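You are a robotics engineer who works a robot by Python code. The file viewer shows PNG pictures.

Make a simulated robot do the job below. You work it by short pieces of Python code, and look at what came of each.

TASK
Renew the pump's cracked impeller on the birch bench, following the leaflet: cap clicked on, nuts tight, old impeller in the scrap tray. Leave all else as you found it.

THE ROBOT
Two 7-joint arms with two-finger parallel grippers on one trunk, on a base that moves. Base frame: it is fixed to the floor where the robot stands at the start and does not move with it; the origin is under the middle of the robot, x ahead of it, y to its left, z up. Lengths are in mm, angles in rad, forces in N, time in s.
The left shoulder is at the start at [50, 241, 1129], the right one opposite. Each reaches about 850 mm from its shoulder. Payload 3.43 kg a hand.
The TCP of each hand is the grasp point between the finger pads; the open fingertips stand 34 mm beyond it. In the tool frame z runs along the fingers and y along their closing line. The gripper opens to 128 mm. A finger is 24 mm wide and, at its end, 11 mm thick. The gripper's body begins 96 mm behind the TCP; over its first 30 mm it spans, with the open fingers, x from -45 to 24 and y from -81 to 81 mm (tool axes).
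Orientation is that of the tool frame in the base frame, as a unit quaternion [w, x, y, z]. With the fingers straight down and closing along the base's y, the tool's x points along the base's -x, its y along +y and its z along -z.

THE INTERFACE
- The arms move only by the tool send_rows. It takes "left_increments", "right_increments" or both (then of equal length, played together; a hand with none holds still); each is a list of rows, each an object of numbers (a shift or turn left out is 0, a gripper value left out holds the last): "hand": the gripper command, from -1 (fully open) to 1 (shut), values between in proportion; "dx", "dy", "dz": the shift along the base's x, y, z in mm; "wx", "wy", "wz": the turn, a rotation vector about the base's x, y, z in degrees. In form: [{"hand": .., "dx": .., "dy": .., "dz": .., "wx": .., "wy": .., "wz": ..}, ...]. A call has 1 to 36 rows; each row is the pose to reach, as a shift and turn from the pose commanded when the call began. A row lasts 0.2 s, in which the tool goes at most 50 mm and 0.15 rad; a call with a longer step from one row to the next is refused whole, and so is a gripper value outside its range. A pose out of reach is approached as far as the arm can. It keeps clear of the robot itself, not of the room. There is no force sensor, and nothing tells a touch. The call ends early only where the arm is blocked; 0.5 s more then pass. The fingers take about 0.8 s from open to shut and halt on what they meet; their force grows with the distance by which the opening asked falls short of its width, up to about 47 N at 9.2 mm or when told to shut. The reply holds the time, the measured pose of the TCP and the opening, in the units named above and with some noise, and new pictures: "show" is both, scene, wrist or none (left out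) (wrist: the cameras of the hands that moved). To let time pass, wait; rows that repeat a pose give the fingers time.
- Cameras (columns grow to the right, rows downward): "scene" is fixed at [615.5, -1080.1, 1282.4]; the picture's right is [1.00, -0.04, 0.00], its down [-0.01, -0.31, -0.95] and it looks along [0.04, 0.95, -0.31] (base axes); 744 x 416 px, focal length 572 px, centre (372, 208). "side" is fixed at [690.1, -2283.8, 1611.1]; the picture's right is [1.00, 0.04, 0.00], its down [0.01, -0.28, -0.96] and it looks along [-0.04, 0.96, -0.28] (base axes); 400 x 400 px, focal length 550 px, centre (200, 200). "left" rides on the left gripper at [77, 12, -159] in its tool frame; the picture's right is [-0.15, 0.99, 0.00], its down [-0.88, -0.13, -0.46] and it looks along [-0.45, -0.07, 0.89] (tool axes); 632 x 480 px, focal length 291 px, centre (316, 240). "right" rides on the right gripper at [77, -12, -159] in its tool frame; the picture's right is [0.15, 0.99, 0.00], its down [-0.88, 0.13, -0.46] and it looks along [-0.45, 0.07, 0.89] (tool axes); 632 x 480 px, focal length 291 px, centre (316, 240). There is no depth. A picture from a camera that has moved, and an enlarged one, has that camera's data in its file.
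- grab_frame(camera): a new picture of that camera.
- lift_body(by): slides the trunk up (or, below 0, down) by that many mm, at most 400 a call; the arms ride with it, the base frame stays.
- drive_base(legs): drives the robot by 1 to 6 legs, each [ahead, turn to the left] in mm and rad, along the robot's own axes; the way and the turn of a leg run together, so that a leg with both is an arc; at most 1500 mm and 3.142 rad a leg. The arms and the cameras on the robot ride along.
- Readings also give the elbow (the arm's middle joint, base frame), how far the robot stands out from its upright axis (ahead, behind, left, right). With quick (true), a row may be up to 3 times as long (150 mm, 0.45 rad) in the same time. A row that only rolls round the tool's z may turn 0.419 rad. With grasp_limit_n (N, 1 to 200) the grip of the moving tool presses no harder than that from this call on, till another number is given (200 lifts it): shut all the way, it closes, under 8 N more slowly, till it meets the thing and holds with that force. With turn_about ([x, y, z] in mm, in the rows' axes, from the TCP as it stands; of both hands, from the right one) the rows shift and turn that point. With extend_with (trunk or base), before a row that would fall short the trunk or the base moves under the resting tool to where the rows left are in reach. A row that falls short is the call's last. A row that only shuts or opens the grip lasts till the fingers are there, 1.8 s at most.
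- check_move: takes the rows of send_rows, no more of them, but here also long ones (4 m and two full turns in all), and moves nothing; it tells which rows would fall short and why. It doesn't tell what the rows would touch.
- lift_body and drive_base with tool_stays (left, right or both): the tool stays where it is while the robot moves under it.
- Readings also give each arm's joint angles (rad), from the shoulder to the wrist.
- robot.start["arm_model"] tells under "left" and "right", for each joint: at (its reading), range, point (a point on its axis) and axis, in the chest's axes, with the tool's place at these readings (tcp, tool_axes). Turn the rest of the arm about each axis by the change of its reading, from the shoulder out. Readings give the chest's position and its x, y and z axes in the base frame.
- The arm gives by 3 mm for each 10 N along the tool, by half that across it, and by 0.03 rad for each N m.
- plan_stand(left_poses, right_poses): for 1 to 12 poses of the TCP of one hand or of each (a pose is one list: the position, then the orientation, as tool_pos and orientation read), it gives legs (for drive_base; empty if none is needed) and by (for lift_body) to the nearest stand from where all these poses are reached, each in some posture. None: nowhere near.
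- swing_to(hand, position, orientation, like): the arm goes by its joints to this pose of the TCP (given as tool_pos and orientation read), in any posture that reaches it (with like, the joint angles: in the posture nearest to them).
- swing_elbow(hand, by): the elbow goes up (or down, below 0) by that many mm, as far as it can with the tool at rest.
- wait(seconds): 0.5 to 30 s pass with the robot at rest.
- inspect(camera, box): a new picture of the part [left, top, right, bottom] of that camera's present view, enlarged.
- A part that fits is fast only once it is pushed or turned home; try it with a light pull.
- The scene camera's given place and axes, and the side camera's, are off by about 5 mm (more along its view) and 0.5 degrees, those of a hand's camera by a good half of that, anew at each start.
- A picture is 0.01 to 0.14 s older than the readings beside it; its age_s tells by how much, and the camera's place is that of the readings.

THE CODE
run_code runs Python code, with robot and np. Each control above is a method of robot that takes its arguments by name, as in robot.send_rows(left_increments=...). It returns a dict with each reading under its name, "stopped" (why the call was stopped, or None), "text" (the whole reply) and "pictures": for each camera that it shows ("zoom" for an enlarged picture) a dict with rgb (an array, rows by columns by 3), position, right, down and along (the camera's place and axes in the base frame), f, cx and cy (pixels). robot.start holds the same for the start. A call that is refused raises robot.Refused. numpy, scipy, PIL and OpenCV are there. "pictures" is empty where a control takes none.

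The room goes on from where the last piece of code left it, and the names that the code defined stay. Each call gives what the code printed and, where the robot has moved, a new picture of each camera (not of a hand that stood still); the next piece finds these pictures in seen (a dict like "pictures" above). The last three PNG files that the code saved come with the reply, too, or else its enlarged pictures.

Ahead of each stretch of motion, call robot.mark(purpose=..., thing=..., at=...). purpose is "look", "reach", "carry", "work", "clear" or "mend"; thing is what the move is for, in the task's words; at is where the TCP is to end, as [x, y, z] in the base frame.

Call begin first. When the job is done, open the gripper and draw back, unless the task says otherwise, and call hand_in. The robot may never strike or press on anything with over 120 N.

Request:
begin()

```text
The code runs in /workdir/runs/start0.
time_s: 0.0
left_tool_pos: [426.7, 108.2, 1103.9]
left_orientation: [0.001, -0.001, 1.0, 0.0]
left_grip_width: 127.9
left_joint angles: [1.965, 0.485, -1.415, 1.613, -1.192, 1.88, -1.927]
left_elbow: [310.5, 366.8, 1243.0]
right_tool_pos: [383.2, -216.0, 1100.3]
right_orientation: [0.0, 0.0, 1.0, -0.001]
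right_grip_width: 127.9
right_joint angles: [1.871, 0.822, -1.248, 1.873, -1.182, 2.011, -1.969]
right_elbow: [262.5, -455.6, 1202.6]
trunk travel left (down, up): [-300.0, 101.0]
robot x, y, heading: [-2.2, -3.5, -0.004]
stands out: [472.0, 280.0, 432.0, 524.0]
chest position: [-0.0, 0.1, 1128.6]
chest axes: [[1.0, 0.0, 0.0], [0.0, 1.0, 0.0], [0.0, 0.0, 1.0]]
at 0 s; pictures: scene, right, left, side
```

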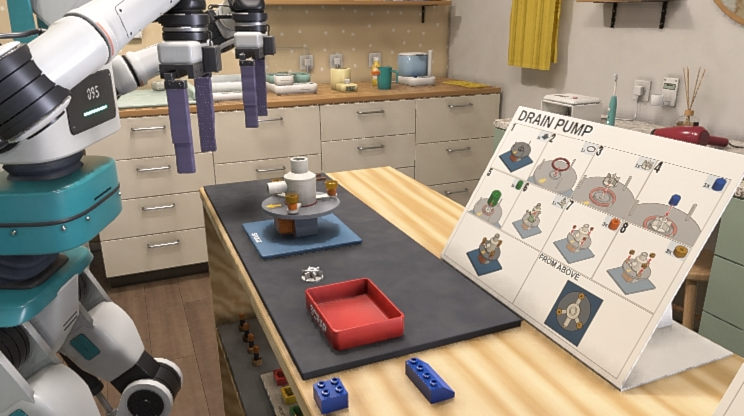

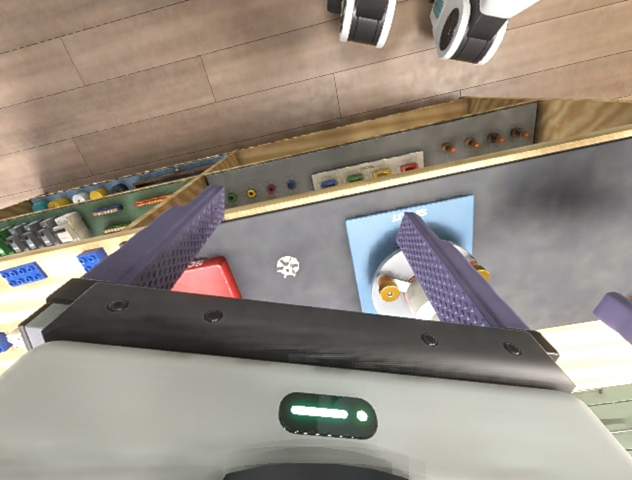

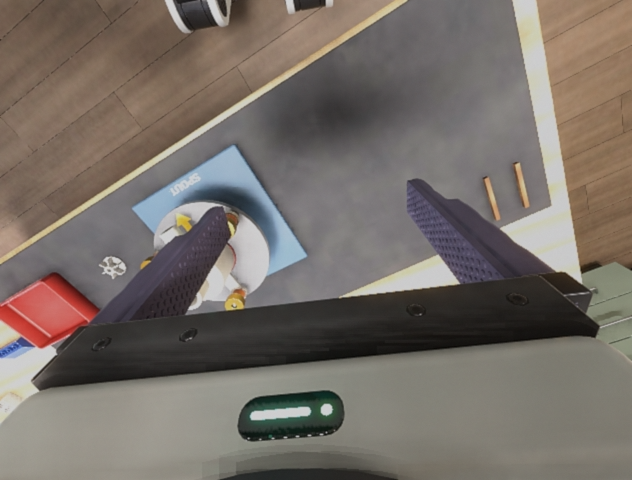

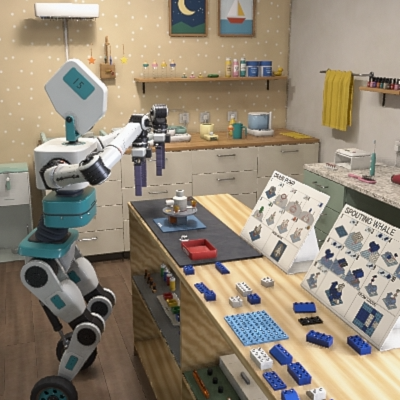

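```python
from PIL import Image
import json
print(robot.start.keys())
for k,v in robot.start['pictures'].items():
    print(k, {a:(b if a!='rgb' else b.shape) for a,b in v.items()})
def zoom(cam, box, name):
    r=robot.inspect(camera=cam, box=box)
    p=r['pictures']['zoom']
    Image.fromarray(p['rgb']).save(name)
    print(name,p['rgb'].shape, r['text'][:300])
    return p
z1=zoom('scene',[440,95,744,400],'z1.png')
z2=zoom('scene',[235,140,375,270],'z2.png')
z3=zoom('scene',[280,250,420,360],'z3.png')
```

```text
dict_keys(['stopped', 'text', 'time_s', 'left_tool_pos', 'left_orientation', 'left_grip_width', 'left_joint angles', 'left_elbow', 'right_tool_pos', 'right_orientation', 'right_grip_width', 'right_joint angles', 'right_elbow', 'trunk travel left (down, up)', 'robot x, y, heading', 'stands out', 'chest position', 'chest axes', 'pictures', 'arm_model'])
scene {'position': array([  615.5, -1080.1,  1282.4]), 'right': array([ 0.9991, -0.0429,  0.    ]), 'down': array([-0.0135, -0.314 , -0.9493]), 'along': array([ 0.0408,  0.9485, -0.3143]), 'f': 571.5, 'cx': 372.0, 'cy': 208.0, 'age_s': 0.039, 'rgb': (416, 744, 3)}
right {'position': array([ 306.7, -227.9, 1259. ]), 'right': array([-0.1471,  0.9891,  0.0019]), 'down': array([0.8804, 0.1301, 0.456 ]), 'along': array([ 0.4508,  0.0687, -0.89  ]), 'f': 290.6, 'cx': 316.0, 'cy': 240.0, 'age_s': 0.025, 'rgb': (480, 632, 3)}
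left {'position': array([ 350. ,  119.8, 1263.1]), 'right': array([ 1.450e-01,  9.894e-01, -8.000e-04]), 'down': array([ 0.8801, -0.1287,  0.4571]), 'along': array([ 0.4521, -0.067 , -0.8895]), 'f': 290.6, 'cx': 316.0, 'cy': 240.0, 'age_s': 0.035, 'rgb': (480, 632, 3)}
side {'position': array([  690.1, -2283.8,  1611.1]), 'right': array([0.9993, 0.037 , 0.    ]), 'down': array([ 0.0102, -0.2756, -0.9612]), 'along': array([-0.0356,  0.9606, -0.2758]), 'f': 549.5, 'cx': 200.0, 'cy': 200.0, 'age_s': 0.023, 'rgb': (400, 400, 3)}
z1.png (416, 744, 3) 1.36 times; it has an f, cx and cy of its own
z2.png (416, 744, 3) 3.20 times; it has an f, cx and cy of its own
z3.png (416, 744, 3) 3.78 times; it has an f, cx and cy of its own
at 0 s; pictures: z1.png, z2.png, z3.png
```

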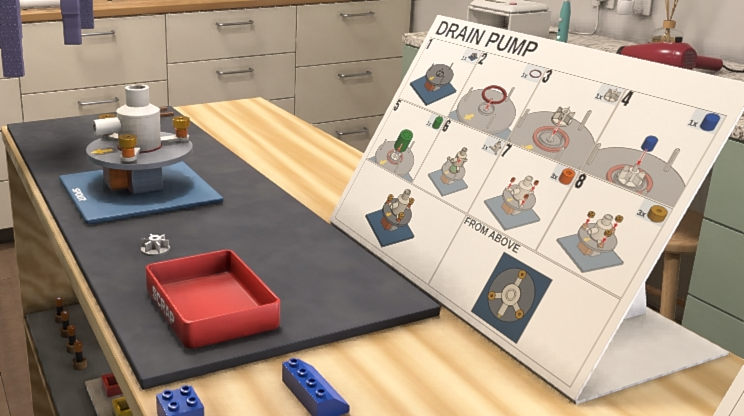

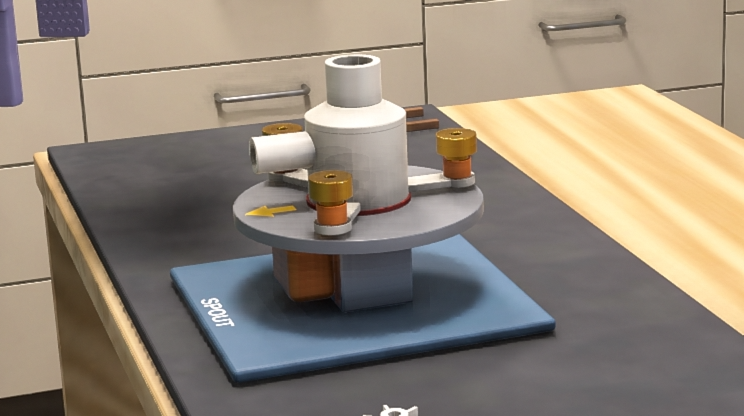

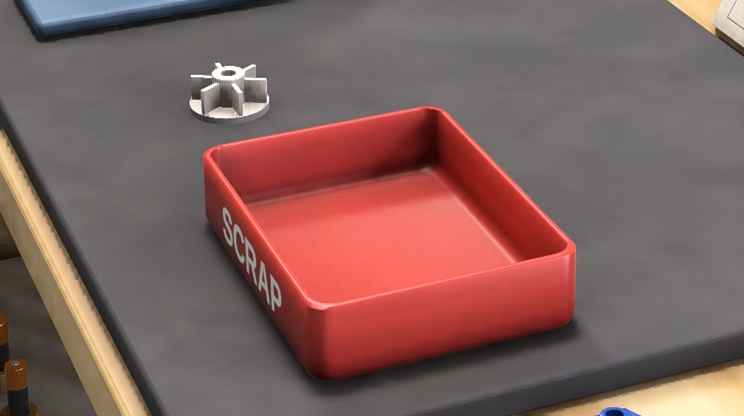

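```python
z1=zoom('scene',[490,120,614,200],'z1.png')
z2=zoom('scene',[575,135,735,245],'z2.png')
z3=zoom('scene',[460,165,584,280],'z3.png')
```

```text
z1.png (416, 744, 3) 5.20 times; it has an f, cx and cy of its own
z2.png (416, 744, 3) 3.78 times; it has an f, cx and cy of its own
z3.png (416, 744, 3) 3.62 times; it has an f, cx and cy of its own
at 0 s; pictures: z1.png, z2.png, z3.png
```

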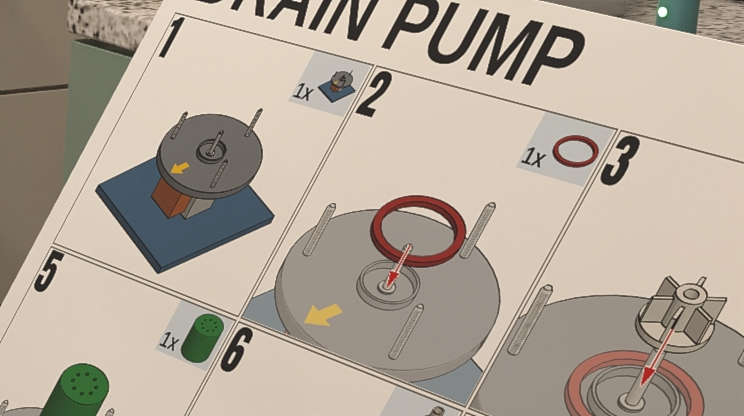

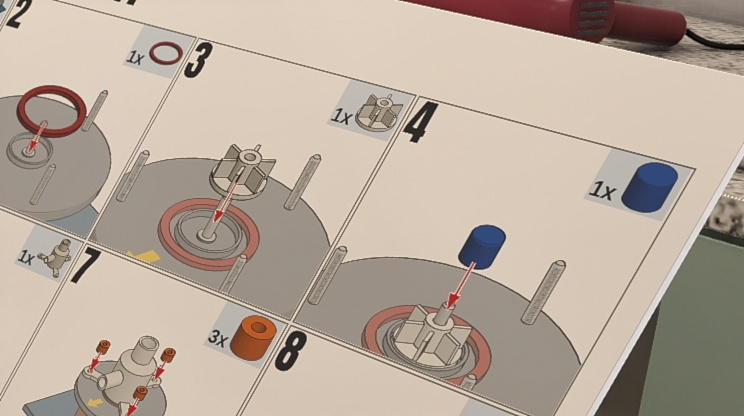

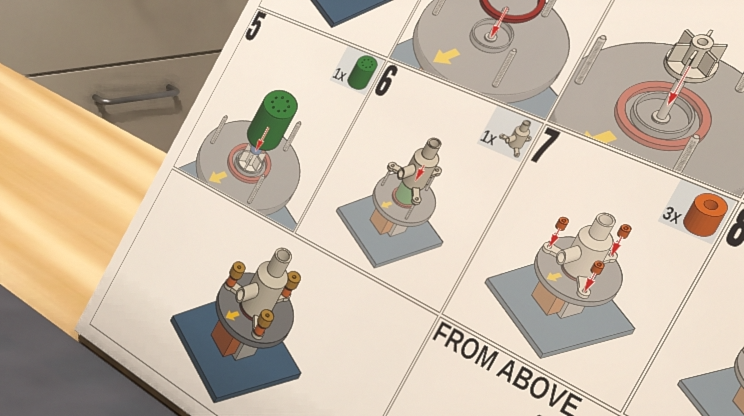

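```python
z1=zoom('scene',[550,195,700,300],'z1.png')
z2=zoom('scene',[520,250,650,355],'z2.png')
z3=zoom('scene',[565,145,689,215],'z3.png')
```

```text
z1.png (416, 744, 3) 3.96 times; it has an f, cx and cy of its own
z2.png (416, 744, 3) 3.96 times; it has an f, cx and cy of its own
z3.png (416, 744, 3) 5.94 times; it has an f, cx and cy of its own
at 0 s; pictures: z1.png, z2.png, z3.png
```

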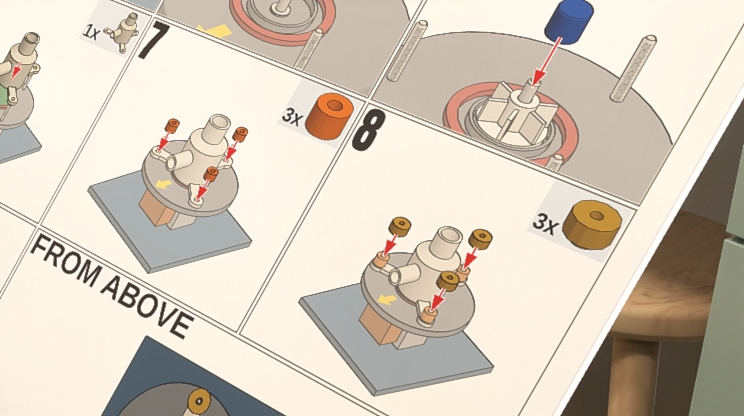

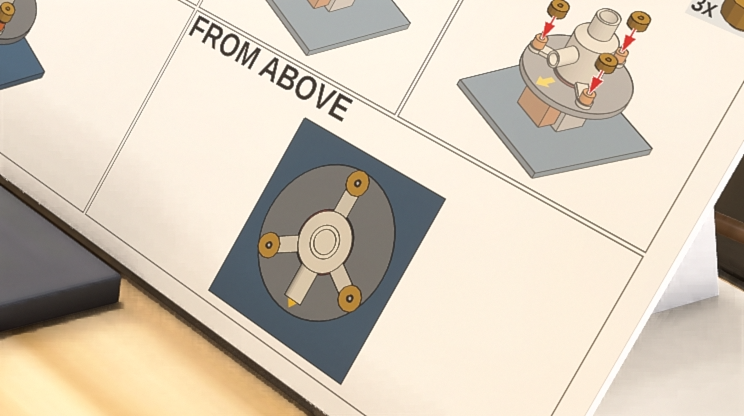

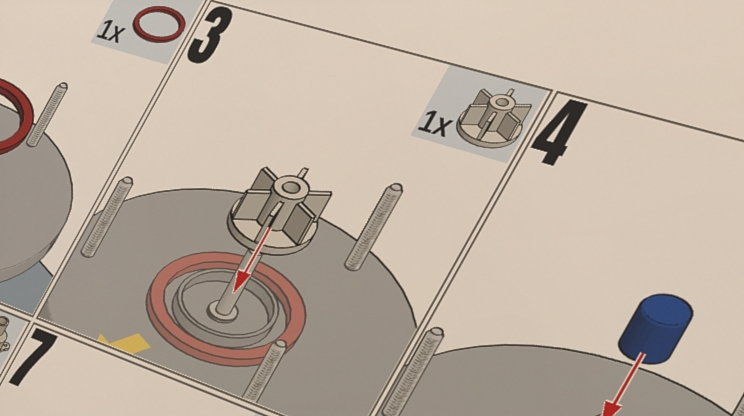

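```python
zr=zoom('right',[330,180,510,330],'z1.png')
zl=zoom('left',[120,130,320,330],'z2.png')
zl2=zoom('left',[430,120,580,260],'z3.png')
print(json.dumps(robot.start['arm_model'],default=lambda o:o.tolist()))
print(robot.start['text'])
```

```text
z1.png (480, 632, 3) 3.20 times; it has an f, cx and cy of its own
z2.png (480, 632, 3) 2.40 times; it has an f, cx and cy of its own
z3.png (480, 632, 3) 3.43 times; it has an f, cx and cy of its own
{"left": {"at": [1.96594, 0.48503, -1.41633, 1.61199, -1.19154, 1.87989, -1.92702], "range": [[-1.15192, 2.96706], [-0.40143, 2.56563], [-2.56563, 2.56563], [0.03491, 2.51327], [-2.86234, 2.86234], [-2.00713, 2.00713], [-3.00197, 3.00197]], "point": [[50.0, 176.8, 0.0], [50.0, 241.2, 0.0], [125.9, 284.5, 31.7], [310.4, 368.2, 112.0], [358.9, 291.1, 148.3], [426.6, 109.0, 210.6], [426.7, 109.0, 155.6]], "axis": [[0.0, -1.0, 0.0], [-0.385, 0.0, 0.9229], [-0.8165, -0.4662, -0.3406], [0.4466, -0.1362, -0.8843], [-0.3319, 0.8926, -0.3051], [0.9372, 0.3488, 0.0009], [-0.0012, 0.0005, 1.0]], "slides": [false, false, false, false, false, false, false], "tcp": [426.9, 108.9, -25.4], "tool_axes": [[-1.0, -0.0001, -0.0012], [-0.0001, 1.0, -0.0005], [0.0012, -0.0005, -1.0]]}, "right": {"at": [1.87134, 0.82222, -1.24861, 1.87239, -1.18141, 2.00992, -1.96925], "range": [[-1.15192, 2.96706], [-0.40143, 2.56563], [-2.56563, 2.56563], [0.03491, 2.51327], [-2.86234, 2.86234], [-2.00713, 2.00713], [-3.00197, 3.00197]], "point": [[50.0, -176.7, 0.0], [50.0, -241.1, 0.0], [110.5, -309.3, 18.7], [262.9, -455.4, 72.6], [312.4, -385.5, 120.3], [384.1, -215.3, 207.1], [384.1, -215.3, 152.1]], "axis": [[0.0, -1.0, 0.0], [0.2961, 0.0, -0.9552], [0.65, -0.7327, 0.2015], [-0.5025, -0.2155, 0.8373], [0.3512, 0.8341, 0.4254], [-0.9216, 0.3881, 0.0001], [0.0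, 0.0003, -1.0]], "slides": [false, false, false, false, false, false, false], "tcp": [384.1, -215.2, -28.9], "tool_axes": [[-1.0, 0.0001, 0.0], [0.0001, 1.0, 0.0003], [0.0, 0.0003, -1.0]]}}
time_s: 0.0
left_tool_pos: [426.7, 108.2, 1103.9]
left_orientation: [0.001, -0.001, 1.0, 0.0]
left_grip_width: 127.9
left_joint angles: [1.965, 0.485, -1.415, 1.613, -1.192, 1.88, -1.927]
left_elbow: [310.5, 366.8, 1243.0]
right_tool_pos: [383.2, -216.0, 1100.3]
right_orientation: [0.0, 0.0, 1.0, -0.001]
right_grip_width: 127.9
right_joint angles: [1.871, 0.822, -1.248, 1.873, -1.182, 2.011, -1.969]
right_elbow: [262.5, -455.6, 1202.6]
trunk travel left (down, up): [-300.0, 101.0]
robot x, y, heading: [-2.2, -3.5, -0.004]
stands out: [472.0, 280.0, 432.0, 524.0]
chest position: [-0.0, 0.1, 1128.6]
chest axes: [[1.0, 0.0, 0.0], [0.0, 1.0, 0.0], [0.0, 0.0, 1.0]]
at 0 s; pictures: z1.png, z2.png, z3.png
```

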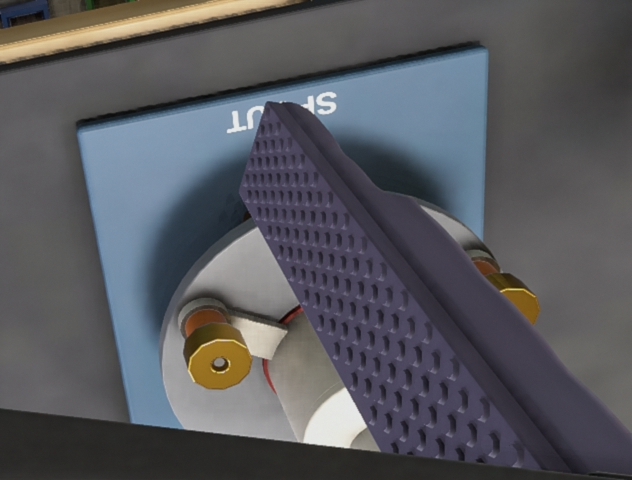

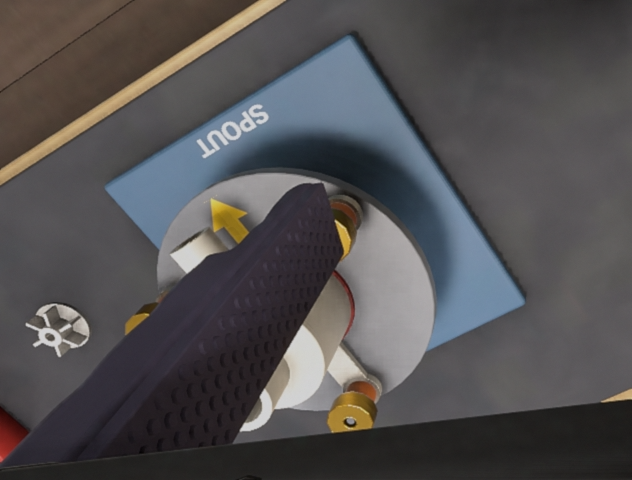

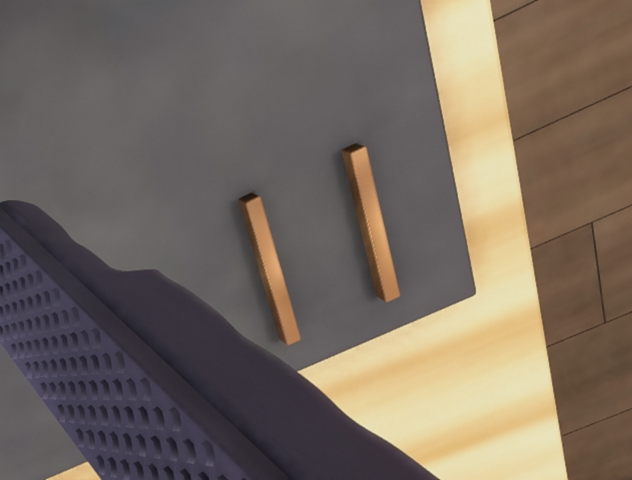

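```python
def ray(p,u,v):
    d=np.array(p['along'])+np.array(p['right'])*(u-p['cx'])/p['f']+np.array(p['down'])*(v-p['cy'])/p['f']
    return np.array(p['position'],float), d/np.linalg.norm(d)
def proj(p,X):
    X=np.atleast_2d(np.array(X,float))-np.array(p['position'])
    z=X@np.array(p['along'])
    return np.squeeze(np.stack([p['cx']+p['f']*(X@np.array(p['right']))/z, p['cy']+p['f']*(X@np.array(p['down']))/z],-1))
def tri(*obs):
    A=np.zeros((3,3));b=np.zeros(3);R=[]
    for p,u,v in obs:
        o,d=ray(p,u,v);M=np.eye(3)-np.outer(d,d);A+=M;b+=M@o;R.append((o,M))
    X=np.linalg.solve(A,b)
    return X.round(1),[round(float(np.linalg.norm(M@(X-o))),1) for o,M in R]
def onz(p,u,v,z):
    o,d=ray(p,u,v);return (o+d*(z-o[2])/d[2])
np.set_printoptions(suppress=True,precision=2,linewidth=160)
zs=zoom('scene',[235,140,375,270],'z2.png')
zs2=zoom('scene',[280,250,420,360],'z3.png')
print({a:b for a,b in zs.items() if a!='rgb'})
print('plate corner near-right', tri((zs,234,375),(zr,79,124),(zl,106,187)))
print('plate corner near-left', tri((zs,171,268),(zr,487,45),(zl,353,34)))
print('plate corner far-left', tri((zs,461,235),(zl,526,302)))
print('nut A (right)', tri((zs,331,176),(zr,219,363)))
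print('nut C (far)', tri((zs,456,133),(zl,350,421)))
print('imp', tri((zs2,228,72),(zl,49,337)))
S=robot.start['pictures']
print('imp', tri((zs2,228,72),(zl,49,337),(S['right'],287,268)))
print('housing top', tri((zs,353,61),(zl,250,410)))
```

```text
z2.png (416, 744, 3) 3.20 times; it has an f, cx and cy of its own
z3.png (416, 744, 3) 3.78 times; it has an f, cx and cy of its own
{'position': array([  615.5, -1080.1,  1282.4]), 'right': array([ 1.  , -0.04,  0.  ]), 'down': array([-0.01, -0.31, -0.95]), 'along': array([ 0.04,  0.95, -0.31]), 'f': 1828.7, 'cx': 586.4, 'cy': 217.6, 'age_s': 0.039}
plate corner near-right (array([ 459.4, -157.5,  884.5]), [6.1, 5.2, 4.3])
plate corner near-left (array([397.7,   7.3, 886.2]), [7.0, 7.4, 5.3])
plate corner far-left (array([575.3,  75.7, 884.5]), [7.2, 7.2])
nut A (right) (array([ 511.5, -106.7,  981.9]), [5.8, 5.8])
nut C (far) (array([577.2, -15.4, 980.5]), [6.6, 6.6])
imp (array([ 549.3, -225.6,  894. ]), [5.4, 5.4])
imp (array([ 548.9, -231.2,  892.6]), [8.0, 4.7, 5.4])
housing top (array([ 521.4,  -30.7, 1031.5]), [3.0, 3.0])
at 0 s; pictures: z2.png, z3.png
```

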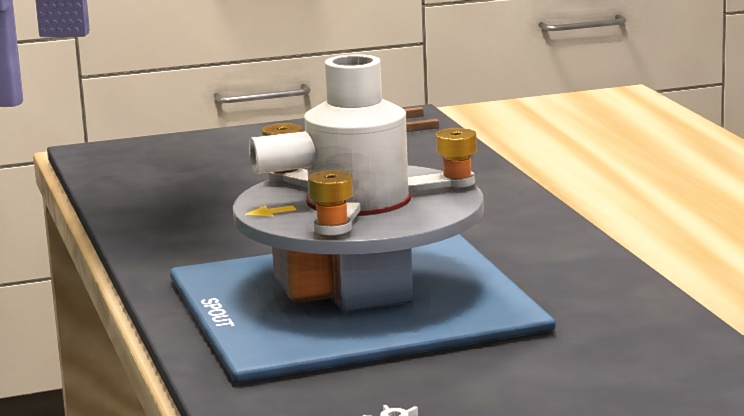

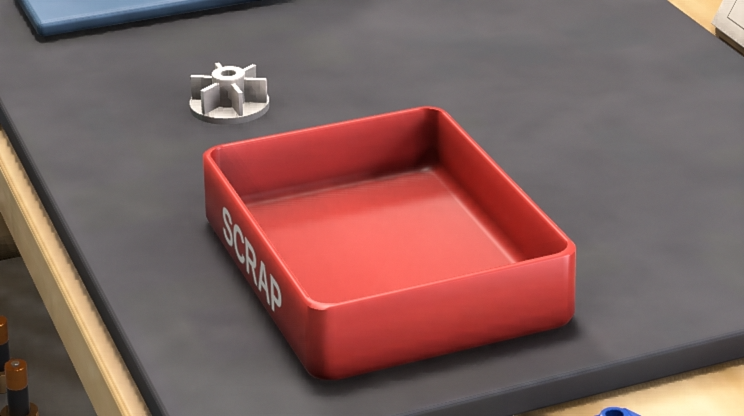

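```python
for i in range(4):
    r=robot.grab_frame(camera='left')
    p=r['pictures']['left']
    print(p['position'],[list(np.round(p[k],4)) for k in ('right','along')], [k for k in r.keys()])
print(r['text'])
z=zoom('scene',[140,0,290,180],'z1.png')
zfl=zoom('left',[150,180,256,270],'z2.png')
zfr=zoom('left',[390,165,496,255],'z3.png')
print([m for m in dir(robot) if not m.startswith('_')])
```

```text
[ 350.   119.8 1263.1] [[np.float64(0.145), np.float64(0.9894), np.float64(-0.0008)], [np.float64(0.4521), np.float64(-0.067), np.float64(-0.8895)]] ['stopped', 'text', 'taken', 'pictures']
[ 350.   119.8 1263.1] [[np.float64(0.145), np.float64(0.9894), np.float64(-0.0008)], [np.float64(0.4521), np.float64(-0.067), np.float64(-0.8895)]] ['stopped', 'text', 'taken', 'pictures']
[ 350.   119.8 1263.1] [[np.float64(0.145), np.float64(0.9894), np.float64(-0.0008)], [np.float64(0.4521), np.float64(-0.067), np.float64(-0.8895)]] ['stopped', 'text', 'taken', 'pictures']
[ 350.   119.8 1263.1] [[np.float64(0.145), np.float64(0.9894), np.float64(-0.0008)], [np.float64(0.4521), np.float64(-0.067), np.float64(-0.8895)]] ['stopped', 'text', 'taken', 'pictures']
taken
z1.png (416, 744, 3) 2.31 times; it has an f, cx and cy of its own
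z2.png (480, 632, 3) 5.33 times; it has an f, cx and cy of its own
z3.png (480, 632, 3) 5.33 times; it has an f, cx and cy of its own
['Refused', 'start']
at 0 s; pictures: z1.png, z2.png, z3.png
```

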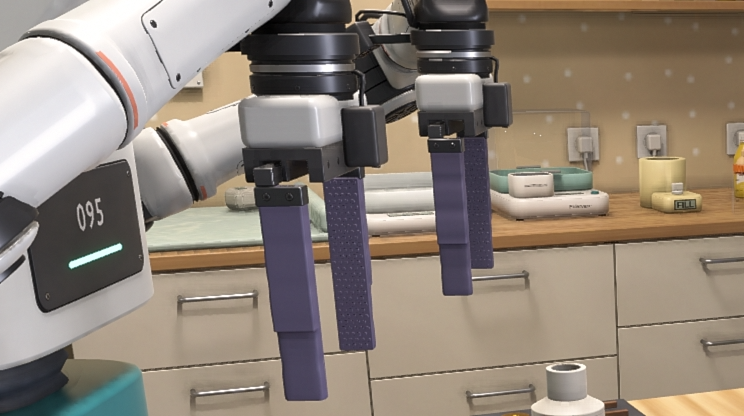

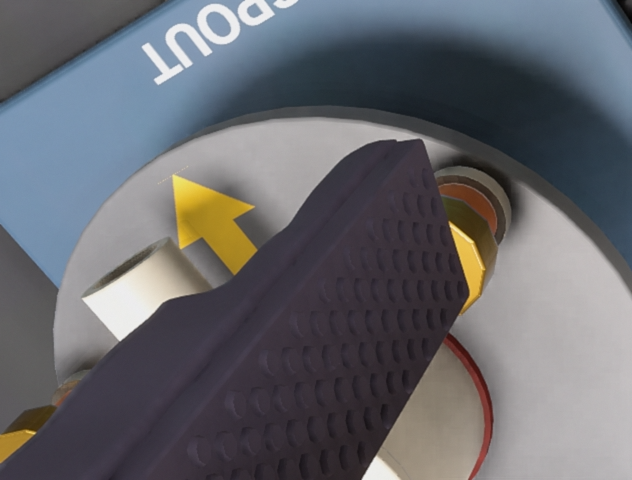

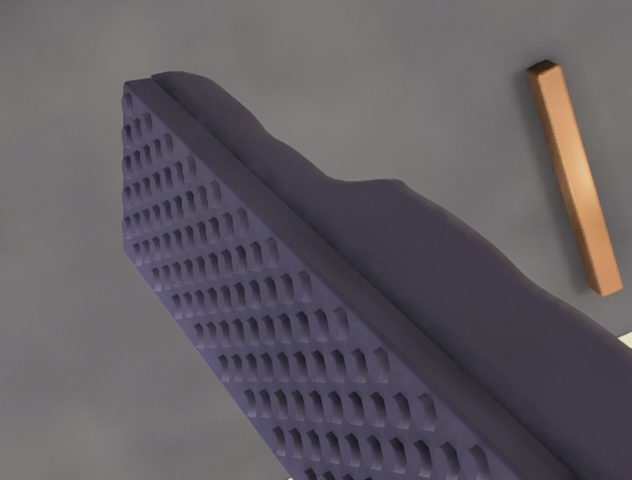

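```python
import cv2
from scipy.spatial.transform import Rotation as Ro
from scipy.optimize import least_squares
def q2R(q): return Ro.from_quat([q[1],q[2],q[3],q[0]]).as_matrix()
def camR(p): 
    M=np.stack([p['right'],p['down'],p['along']],1); u,s,vt=np.linalg.svd(M); return u@vt
for h in ('left','right'):
    Rt=q2R(robot.start[h+'_orientation']); t=np.array(robot.start[h+'_tool_pos']); p=S[h]
    print(h, Rt.T@(p['position']-t)); print(np.round(Rt.T@camR(p),4).tolist())
def zz(cam,cx,cy,k=6):
    W,H=(632,480) if cam in('left','right') else ((744,416) if cam=='scene' else (400,400))
    w=W/k/2;h=H/k/2
    cx=min(max(cx,w),W-w); cy=min(max(cy,h),H-h)
    r=robot.inspect(camera=cam, box=[int(round(cx-w)),int(round(cy-h)),int(round(cx-w))+int(np.ceil(2*w)),int(round(cy-h))+int(np.ceil(2*h))])
    return r['pictures']['zoom']
def avgz(cam,cx,cy,k=6,n=1):
    ps=[zz(cam,cx,cy,k) for i in range(n)]
    p=dict(ps[0]); p['rgb']=np.mean([q['rgb'] for q in ps],0).astype(np.uint8); return p
def gam(im,g=0.6): return (255*(im/255.)**g).astype(np.uint8)
def save(im,name): Image.fromarray(im).save(name)
FZ={}
for h,cs in (('left',[(215,235),(425,205)]),('right',[(205,210),(420,235)])):
    Rt=q2R(robot.start[h+'_orientation']); t=np.array(robot.start[h+'_tool_pos'])
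    ims=[]
    for (cx,cy),sy in zip(cs,(-1,1)):
        p=zz(h,cx,cy); FZ[h,sy]=p
        im=gam(p['rgb']).copy()
        for sx in (1,-1):
            uv=proj(p,t+Rt@np.array([12*sx,64*sy,34])); print(h,sy,sx,uv)
            cv2.circle(im,tuple(int(round(a)) for a in uv),2,(255,0,0),-1)
        ims.append(im)
    save(np.hstack(ims),h+'.png')
```

```text
left [  76.36   11.75 -159.35]
[[-0.147, -0.8807, -0.4502], [0.9891, -0.1304, -0.0679], [0.0011, -0.4553, 0.8903]]
right [  76.5   -12.22 -158.68]
[[0.1471, -0.8804, -0.4508], [0.9891, 0.1292, 0.0705], [-0.0038, -0.4563, 0.8898]]
left -1 1 [370.11  89.44]
left -1 -1 [425.54 267.11]
left 1 1 [204.02 113.98]
left 1 -1 [205.45 307.07]
right -1 1 [437.03  86.15]
right -1 -1 [435.75 279.73]
right 1 1 [244.09  90.76]
right 1 -1 [188.5  268.61]
at 0 s; pictures: left.png, right.png
```

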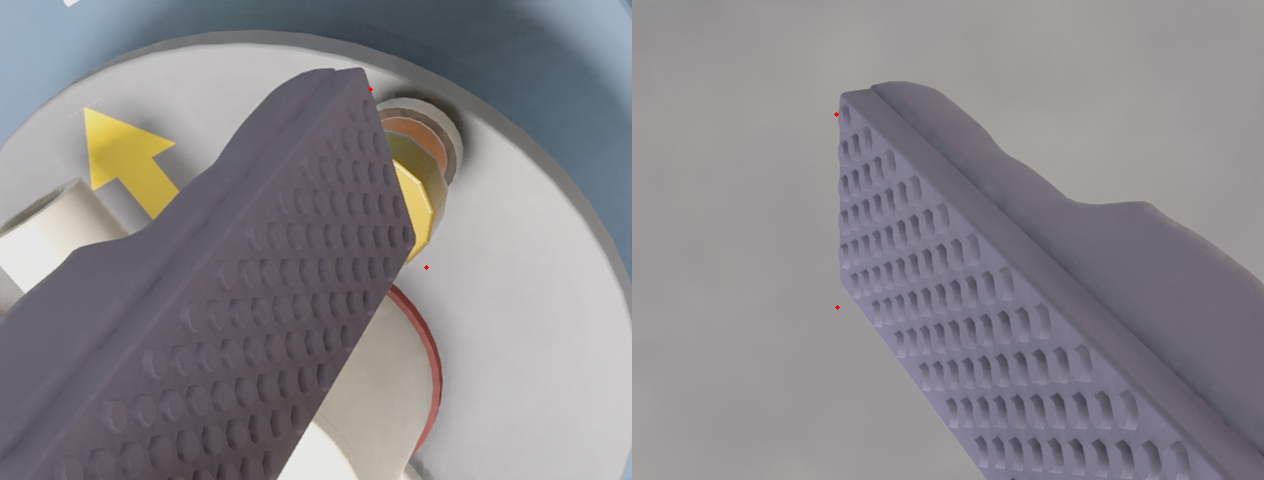

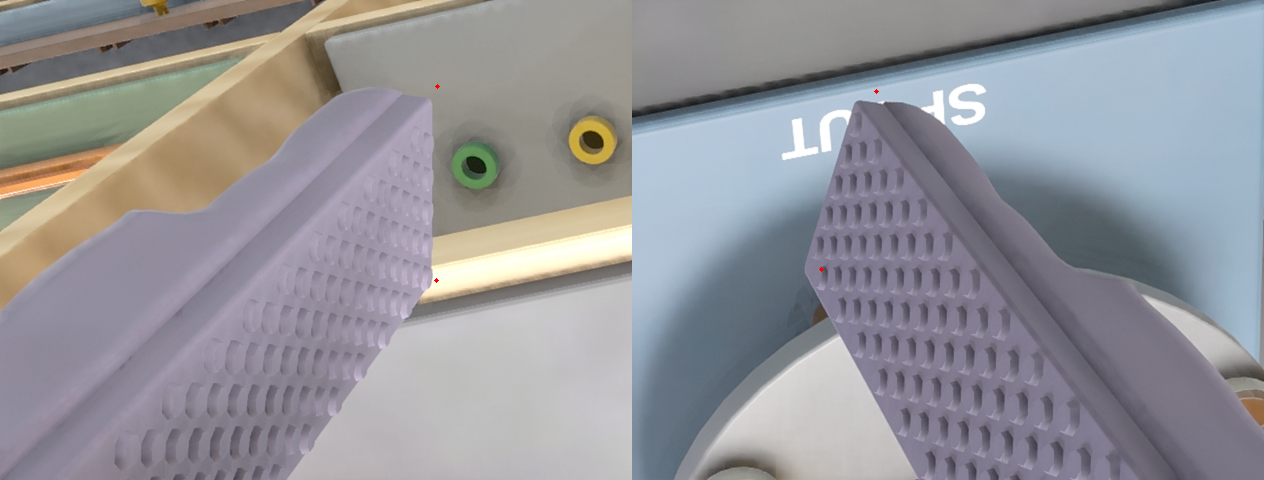

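```python
def mkRc(s):
    r=np.array([-0.147*s,0.9891,0]);r/=np.linalg.norm(r)
    a=np.array([-0.4505,-0.068*s,0.890]);a-=r*(a@r);a/=np.linalg.norm(a)
    return np.stack([r,np.cross(a,r),a],1)
RC={'left':mkRc(1),'right':mkRc(-1)}
TC={'left':np.array([76.6,11.9,-159.]),'right':np.array([76.6,-11.9,-159.])}
CAL={'left':np.zeros(6),'right':np.zeros(6),'scene':np.zeros(6),'side':np.zeros(6)}  # dt (cam axes), drot (cam axes, rad)
def toolpose(p,h):
    Rt=camR(p)@RC[h].T
    return np.array(p['position'])-Rt@TC[h],Rt
def fix(p,cam,c=None):
    c=CAL[cam] if c is None else c
    R=camR(p); q=dict(p); q['position']=np.array(p['position'])+R@c[:3]
    R2=R@Ro.from_rotvec(c[3:]).as_matrix(); q['right'],q['down'],q['along']=R2[:,0],R2[:,1],R2[:,2]
    return q
FC={'left':{(-1,1):(362,68),(-1,-1):(416,245),(1,1):(209,93),(1,-1):(209,279)},
    'right':{(-1,1):(431,99),(-1,-1):(432,287),(1,1):(225,100),(1,-1):(173,272)}}
def fres(h,c,w):
    out=[]
    for (sy,sx),uv in FC[h].items():
        p=FZ[h,sy]; t,Rt=toolpose(p,h)
        out+=list((proj(fix(p,h,c),t+Rt@np.array([w*sx,64*sy,34]))-uv)/3.)
    return out
def prior(c,st,sr): return list(c[:3]/st)+list(c[3:]/np.radians(sr))
obs=[ # per point: list of (cam,p,u,v)
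 [('scene',zs,234,375),('right',zr,79,124),('left',zl,106,187)],
 [('scene',zs,171,268),('right',zr,487,45),('left',zl,353,34)],
 [('scene',zs,461,235),('left',zl,526,302)],
 [('scene',zs,331,176),('right',zr,219,363)],
 [('scene',zs,456,133),('left',zl,350,421)],
 [('scene',zs2,228,72),('left',zl,49,337),('right',S['right'],287.5,268)],
 [('scene',zs,245,214),('left',zl,210,199)],
]
X0=np.array([tri(*[(p,u,v) for c,p,u,v in o])[0] for o in obs])
def res(x):
    C={'left':x[:6],'right':x[6:12],'scene':x[12:18]}; X=x[19:].reshape(-1,3)
    r=fres('left',C['left'],x[18])+fres('right',C['right'],x[18])+prior(C['left'],2.5,.3)+prior(C['right'],2.5,.3)+prior(C['scene'],6,.5)
    for o,P in zip(obs,X):
        for c,p,u,v in o: r+=list((proj(fix(p,c,C[c]),P)-(u,v))/1.5)
    r+=[(X[0,2]-X[1,2])/.5,(X[0,2]-X[2,2])/.5,(X[3,2]-X[4,2])/.5]
    return np.array(r)
s=least_squares(res,np.r_[np.zeros(18),11.6,X0.ravel()],x_scale='jac')
x=s.x; print(s.cost)
for i,c in enumerate(('left','right','scene')):
    CAL[c]=x[6*i:6*i+6].copy(); print(c,CAL[c][:3],np.degrees(CAL[c][3:]))
print(x[18]); X=x[19:].reshape(-1,3); print(X)
zp=X[:3,2].mean(); zn=X[3:5,2].mean()
L=fix(S['left'],'left');Rr=fix(S['right'],'right');SC=fix(S['scene'],'scene'); zsf=fix(zs,'scene')
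print('nutB',onz(zsf,283,129,zn))
zm=zp-6
print('mat corners',onz(L,551,207,zm),onz(SC,304,376,zm),onz(SC,521,321,zm),onz(SC,205,187,zm))
zs2f=fix(zs2,'scene')
print('tray bottom',[onz(zs2f,u,v,zm) for u,v in ((208,222),(318,379),(573,320))])
print('tray top',[onz(zs2f,u,v,zm+36) for u,v in ((206,149),(315,308),(577,247),(432,106))])
# finger outline on plane x=12
p=fix(FZ['left',1],'left'); t,Rt=toolpose(FZ['left',1],'left')
for u,v in ((241,87),(270,83),(300,95),(372,157),(447,202),(512,203),(632,292)):
    o,d=ray(p,u,v); o=Rt.T@(o-t); d=Rt.T@d; print(o+d*(12-o[0])/d[0])
```

```text
9.286279035304378
left [-0.48  2.39  2.05] [-0.12  0.11  0.07]
right [ 1.73 -1.33 -2.15] [-0.18  0.02  0.12]
scene [-2.43  6.45  2.7 ] [-0.37 -0.03 -0.31]
11.665898647089449
[[ 461.22 -158.91  875.07]
 [ 398.84    8.41  875.28]
 [ 577.61   73.06  874.72]
 [ 512.44 -102.77  970.94]
 [ 579.51  -19.52  970.98]
 [ 551.98 -232.77  885.34]
 [ 458.27  -66.54  936.64]]
nutB [474.69  -8.02 970.96]
mat corners [550.55 432.68 869.03] [ 558.1  -498.31  869.03] [ 853.14 -379.19  869.03] [257.05 294.31 869.03]
tray bottom [array([ 550.17, -334.11,  869.03]), array([ 594.63, -444.47,  869.03]), array([ 684.29, -409.76,  869.03])]
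tray top [array([ 551.2 , -343.64,  905.03]), array([ 594.48, -458.98,  905.03]), array([ 683.74, -421.86,  905.03]), array([ 637.26, -309.2 ,  905.03])]
[12.   67.25 32.42]
[12.   70.43 32.36]
[12.   71.92 26.72]
[12.   71.78  4.87]
[12.   73.44 -9.1 ]
[ 12.    78.2  -11.41]
[ 12.    78.38 -32.47]
at 0 s; pictures: none, as the robot has not moved
```

```python
R0=np.diag([-1.,1,-1])
def Rz(d): return Ro.from_euler('z',d,degrees=True).as_matrix()
CMD={h:{'p':np.array(robot.start[h+'_tool_pos'],float),'yaw':0.0,'g':128.} for h in('left','right')}
LOG=[]; LAST=robot.start
def g2h(w): return float(np.clip(1-2*w/128.,-1,1))
def yawof(R): 
    M=R@R0.T; return np.degrees(np.arctan2(M[1,0]-M[0,1],M[0,0]+M[1,1]))
def tiltof(R): return np.degrees(np.array([R[0,2],R[1,2]]))
def mkrows(h,poses):
    c=CMD[h]
    return [dict(dx=float(p[0]-c['p'][0]),dy=float(p[1]-c['p'][1]),dz=float(p[2]-c['p'][2]),wz=float(p[3]-c['yaw']),hand=g2h(p[4])) for p in poses]
def cur(h): c=CMD[h]; return np.r_[c['p'],c['yaw'],c['g']]
def status(r,hs=('left',)):
    for h in hs:
        R=q2R(r[h+'_orientation']); c=CMD[h]
        print(f"t={r['time_s']} {h} pos",r[h+'_tool_pos'],'cmd',c['p'].round(1),'yawerr %.2f'%((yawof(R)-c['yaw']+180)%360-180),'yaw %.1f'%c['yaw'],'tilt',tiltof(R),'w',r[h+'_grip_width'],'j',r[h+'_joint angles'],'stop',r['stopped'])
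def play(left=None,right=None,quiet=False,**kw):
    global LAST
    P={h:[np.array(a,float) for a in v] for h,v in(('left',left),('right',right)) if v is not None}
    n=max(len(v) for v in P.values())
    for v in P.values(): v+= [v[-1]]*(n-len(v))
    for i in range(0,n,36):
        a={h+'_increments':mkrows(h,v[i:i+36]) for h,v in P.items()}
        r=robot.send_rows(**a,**kw); LAST=r
        for h,v in P.items():
            e=v[i:i+36][-1]; CMD[h]={'p':e[:3].copy(),'yaw':float(e[3]),'g':float(e[4])}
        LOG.append((r['time_s'],{h:cur(h) for h in CMD},{k:v for k,v in r.items() if k not in('pictures','text')}))
        if r['stopped']: print('STOPPED',r['text']); break
    if not quiet: status(r,P.keys())
    return r
def path(start,wps,v=40.,w=8.2,blend=25.,acc=2.5,vend=None):
    """smooth path through waypoints [x,y,z,yaw,grip]; corners rounded by blend mm; eased at both ends"""
    W=np.array([start]+list(wps),float)
    pts=[W[0]]
    for i in range(1,len(W)-1):
        a,b,c=W[i-1],W[i],W[i+1]
        la=np.linalg.norm(b[:3]-a[:3]);lc=np.linalg.norm(c[:3]-b[:3])
        bl=blend[i-1] if hasattr(blend,'__len__') else blend
        fa=min(bl/max(la,1e-6),.5);fc=min(bl/max(lc,1e-6),.5)
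        p0=b+(a-b)*fa;p2=b+(c-b)*fc
        for t in np.linspace(0,1,12): pts.append((1-t)**2*p0+2*t*(1-t)*b+t*t*p2)
    pts.append(W[-1]); pts=np.array(pts)
    d=np.diff(pts,axis=0)
    cost=np.maximum(np.linalg.norm(d[:,:3],axis=1)/v,np.abs(d[:,3])/w)+1e-9
    s=np.r_[0,np.cumsum(cost)];T=s[-1]
    a=min(acc,max(T,1.0)); n=int(np.ceil(T+a)); n=max(n,2); a=min(a,n/2); vv=T/(n-a)
    def prof(t):
        if t<a: return vv*t*t/(2*a)
        if t>n-a: return T-vv*(n-t)**2/(2*a)
        return vv*(t-a/2)
    ss=[prof(t) for t in range(1,n+1)]
    return [np.array([np.interp(q,s,pts[:,k]) for k in range(5)]) for q in ss]
def chk(h,poses):
    r=robot.check_move(**{h+'_increments':mkrows(h,poses)}); print(r['text']); return r
for y0,y1 in ((-50,270),(-60,280),(-75,290)):
    r=chk('left',[[475,-8,1065,y0,100],[475,-8,995,y0,36]]+[[475,-8,995,y,36] for y in np.linspace(y0,y1,18)[1:]])
print(r.keys())
```

```text
every row is in reach
every row is in reach
left hand would fall short: row 1, 2, 3 (row 1: joint 6, 7 at its end (1 is at the shoulder); short by 21.0 mm and 0.209 rad; another posture of the arm reaches the last pose; with extend_with the robot looks for a place from which the rows are in reach)
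dict_keys(['stopped', 'text', 'left hand would fall short', 'pictures'])
at 0 s; pictures: scene, side
```

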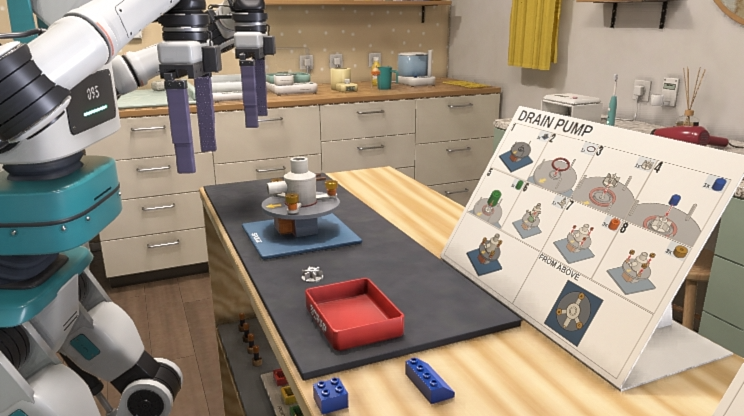

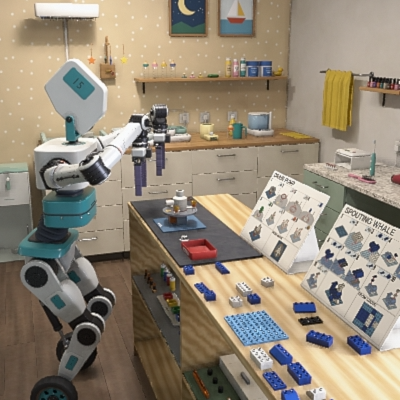

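```python
robot.mark(purpose='reach',thing='first nut',at=[475,-8,995])
r=play(left=path(cur('left'),[[470,-3,1062,-50,90]]))
V={}
def shots(name,cam,centres,k=4):
    """zoomed pictures around world points; stored under name"""
    p0=robot.grab_frame(camera=cam)['pictures'][cam]; V[name,cam]=p0; out=[]
    for i,X in enumerate(centres):
        u,v=proj(fix(p0,cam),X); p=zz(cam,u,v,k); V[name,cam,i]=p; out.append(p)
    return out
o=shots('h1','left',[[521,-43,960]],k=2.6)
save(o[0]['rgb'],'a.png')
t,Rt=toolpose(V['h1','left'],'left'); print(t,yawof(Rt),tiltof(Rt))
```

```text
t=2.8 left pos [470.3, -3.7, 1060.7] cmd [ 470.   -3. 1062.] yawerr 0.20 yaw -50.0 tilt [0.2  0.16] w 94.1 j [1.895, 0.126, -1.482, 1.272, -1.299, 1.785, -2.82] stop None
[ 470.46   -3.52 1063.52] -49.74208345748353 [0.09 0.12]
at 3 s; pictures: scene, left, side, a.png
```

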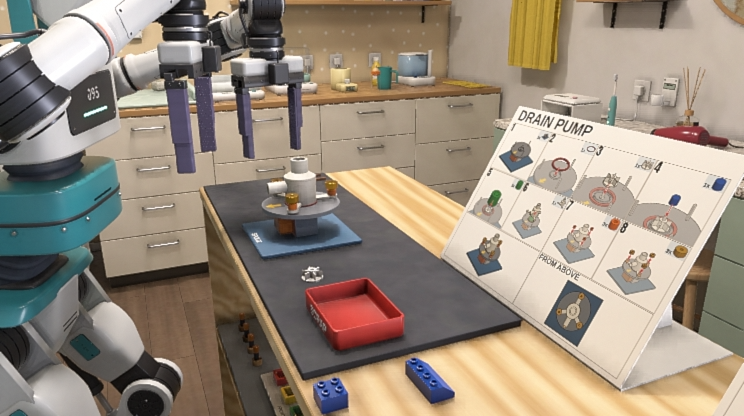

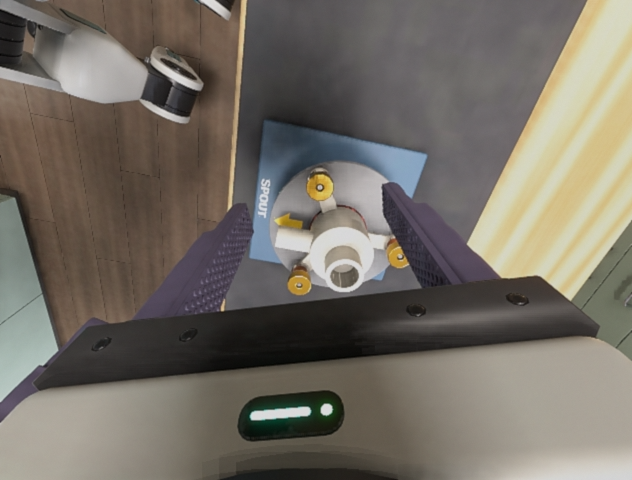

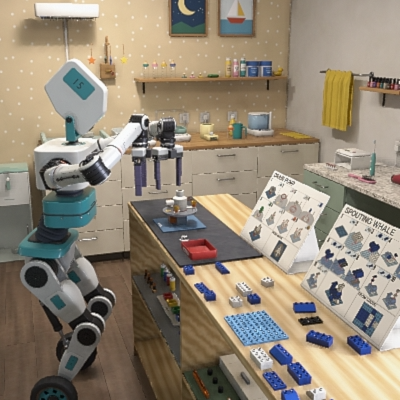

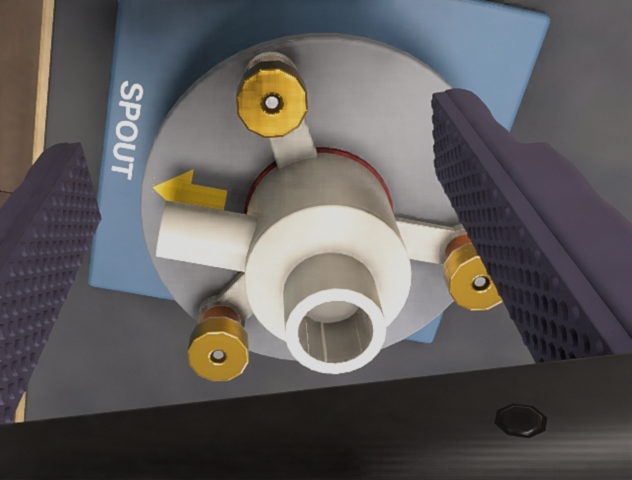

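```python
print(r['text'])
for p in (seen['left'],robot.grab_frame(camera='left')['pictures']['left']):
    t,Rt=toolpose(p,'left'); print(t,yawof(Rt),tiltof(Rt),p['age_s'])
o=shots('h1b','left',[[475,-8,971],[512,-103,971],[580,-20,971],[521,-43,1022]],k=6)
save(np.vstack([np.hstack([o[0]['rgb'],o[1]['rgb']]),np.hstack([o[2]['rgb'],o[3]['rgb']])]),'a.png')
o=shots('h1b','scene',[[521,-43,975]],k=4.5)
save(cv2.resize(o[0]['rgb'],None,fx=2,fy=2,interpolation=cv2.INTER_CUBIC),'b.png')
```

```text
time_s: 2.8
left_tool_pos: [470.3, -3.7, 1060.7]
left_orientation: [0.001, 0.421, 0.907, 0.002]
left_grip_width: 94.1
left_joint angles: [1.895, 0.126, -1.482, 1.272, -1.299, 1.785, -2.82]
left_elbow: [342.7, 260.1, 1225.5]
right_tool_pos: [383.2, -216.1, 1100.2]
right_orientation: [0.0, 0.0, 1.0, -0.001]
right_grip_width: 127.9
right_joint angles: [1.873, 0.822, -1.248, 1.871, -1.18, 2.012, -1.969]
right_elbow: [262.5, -455.6, 1202.6]
left joints allow a turn about the tool's z of: [0.175, -6.283]
trunk travel left (down, up): [-300.0, 101.0]
robot x, y, heading: [-2.2, -3.5, -0.004]
stands out: [535.0, 280.0, 322.0, 523.0]
chest position: [-0.2, -0.2, 1127.3]
chest axes: [[1.0, 0.0, 0.0], [0.0, 1.0, 0.0], [0.0, 0.0, 1.0]]
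[ 470.46   -3.52 1063.52] -49.74208345748353 [0.09 0.12] 0.039
[ 470.46   -3.52 1063.52] -49.74208345748353 [0.09 0.12] 0.039
at 3 s; pictures: a.png, b.png
```

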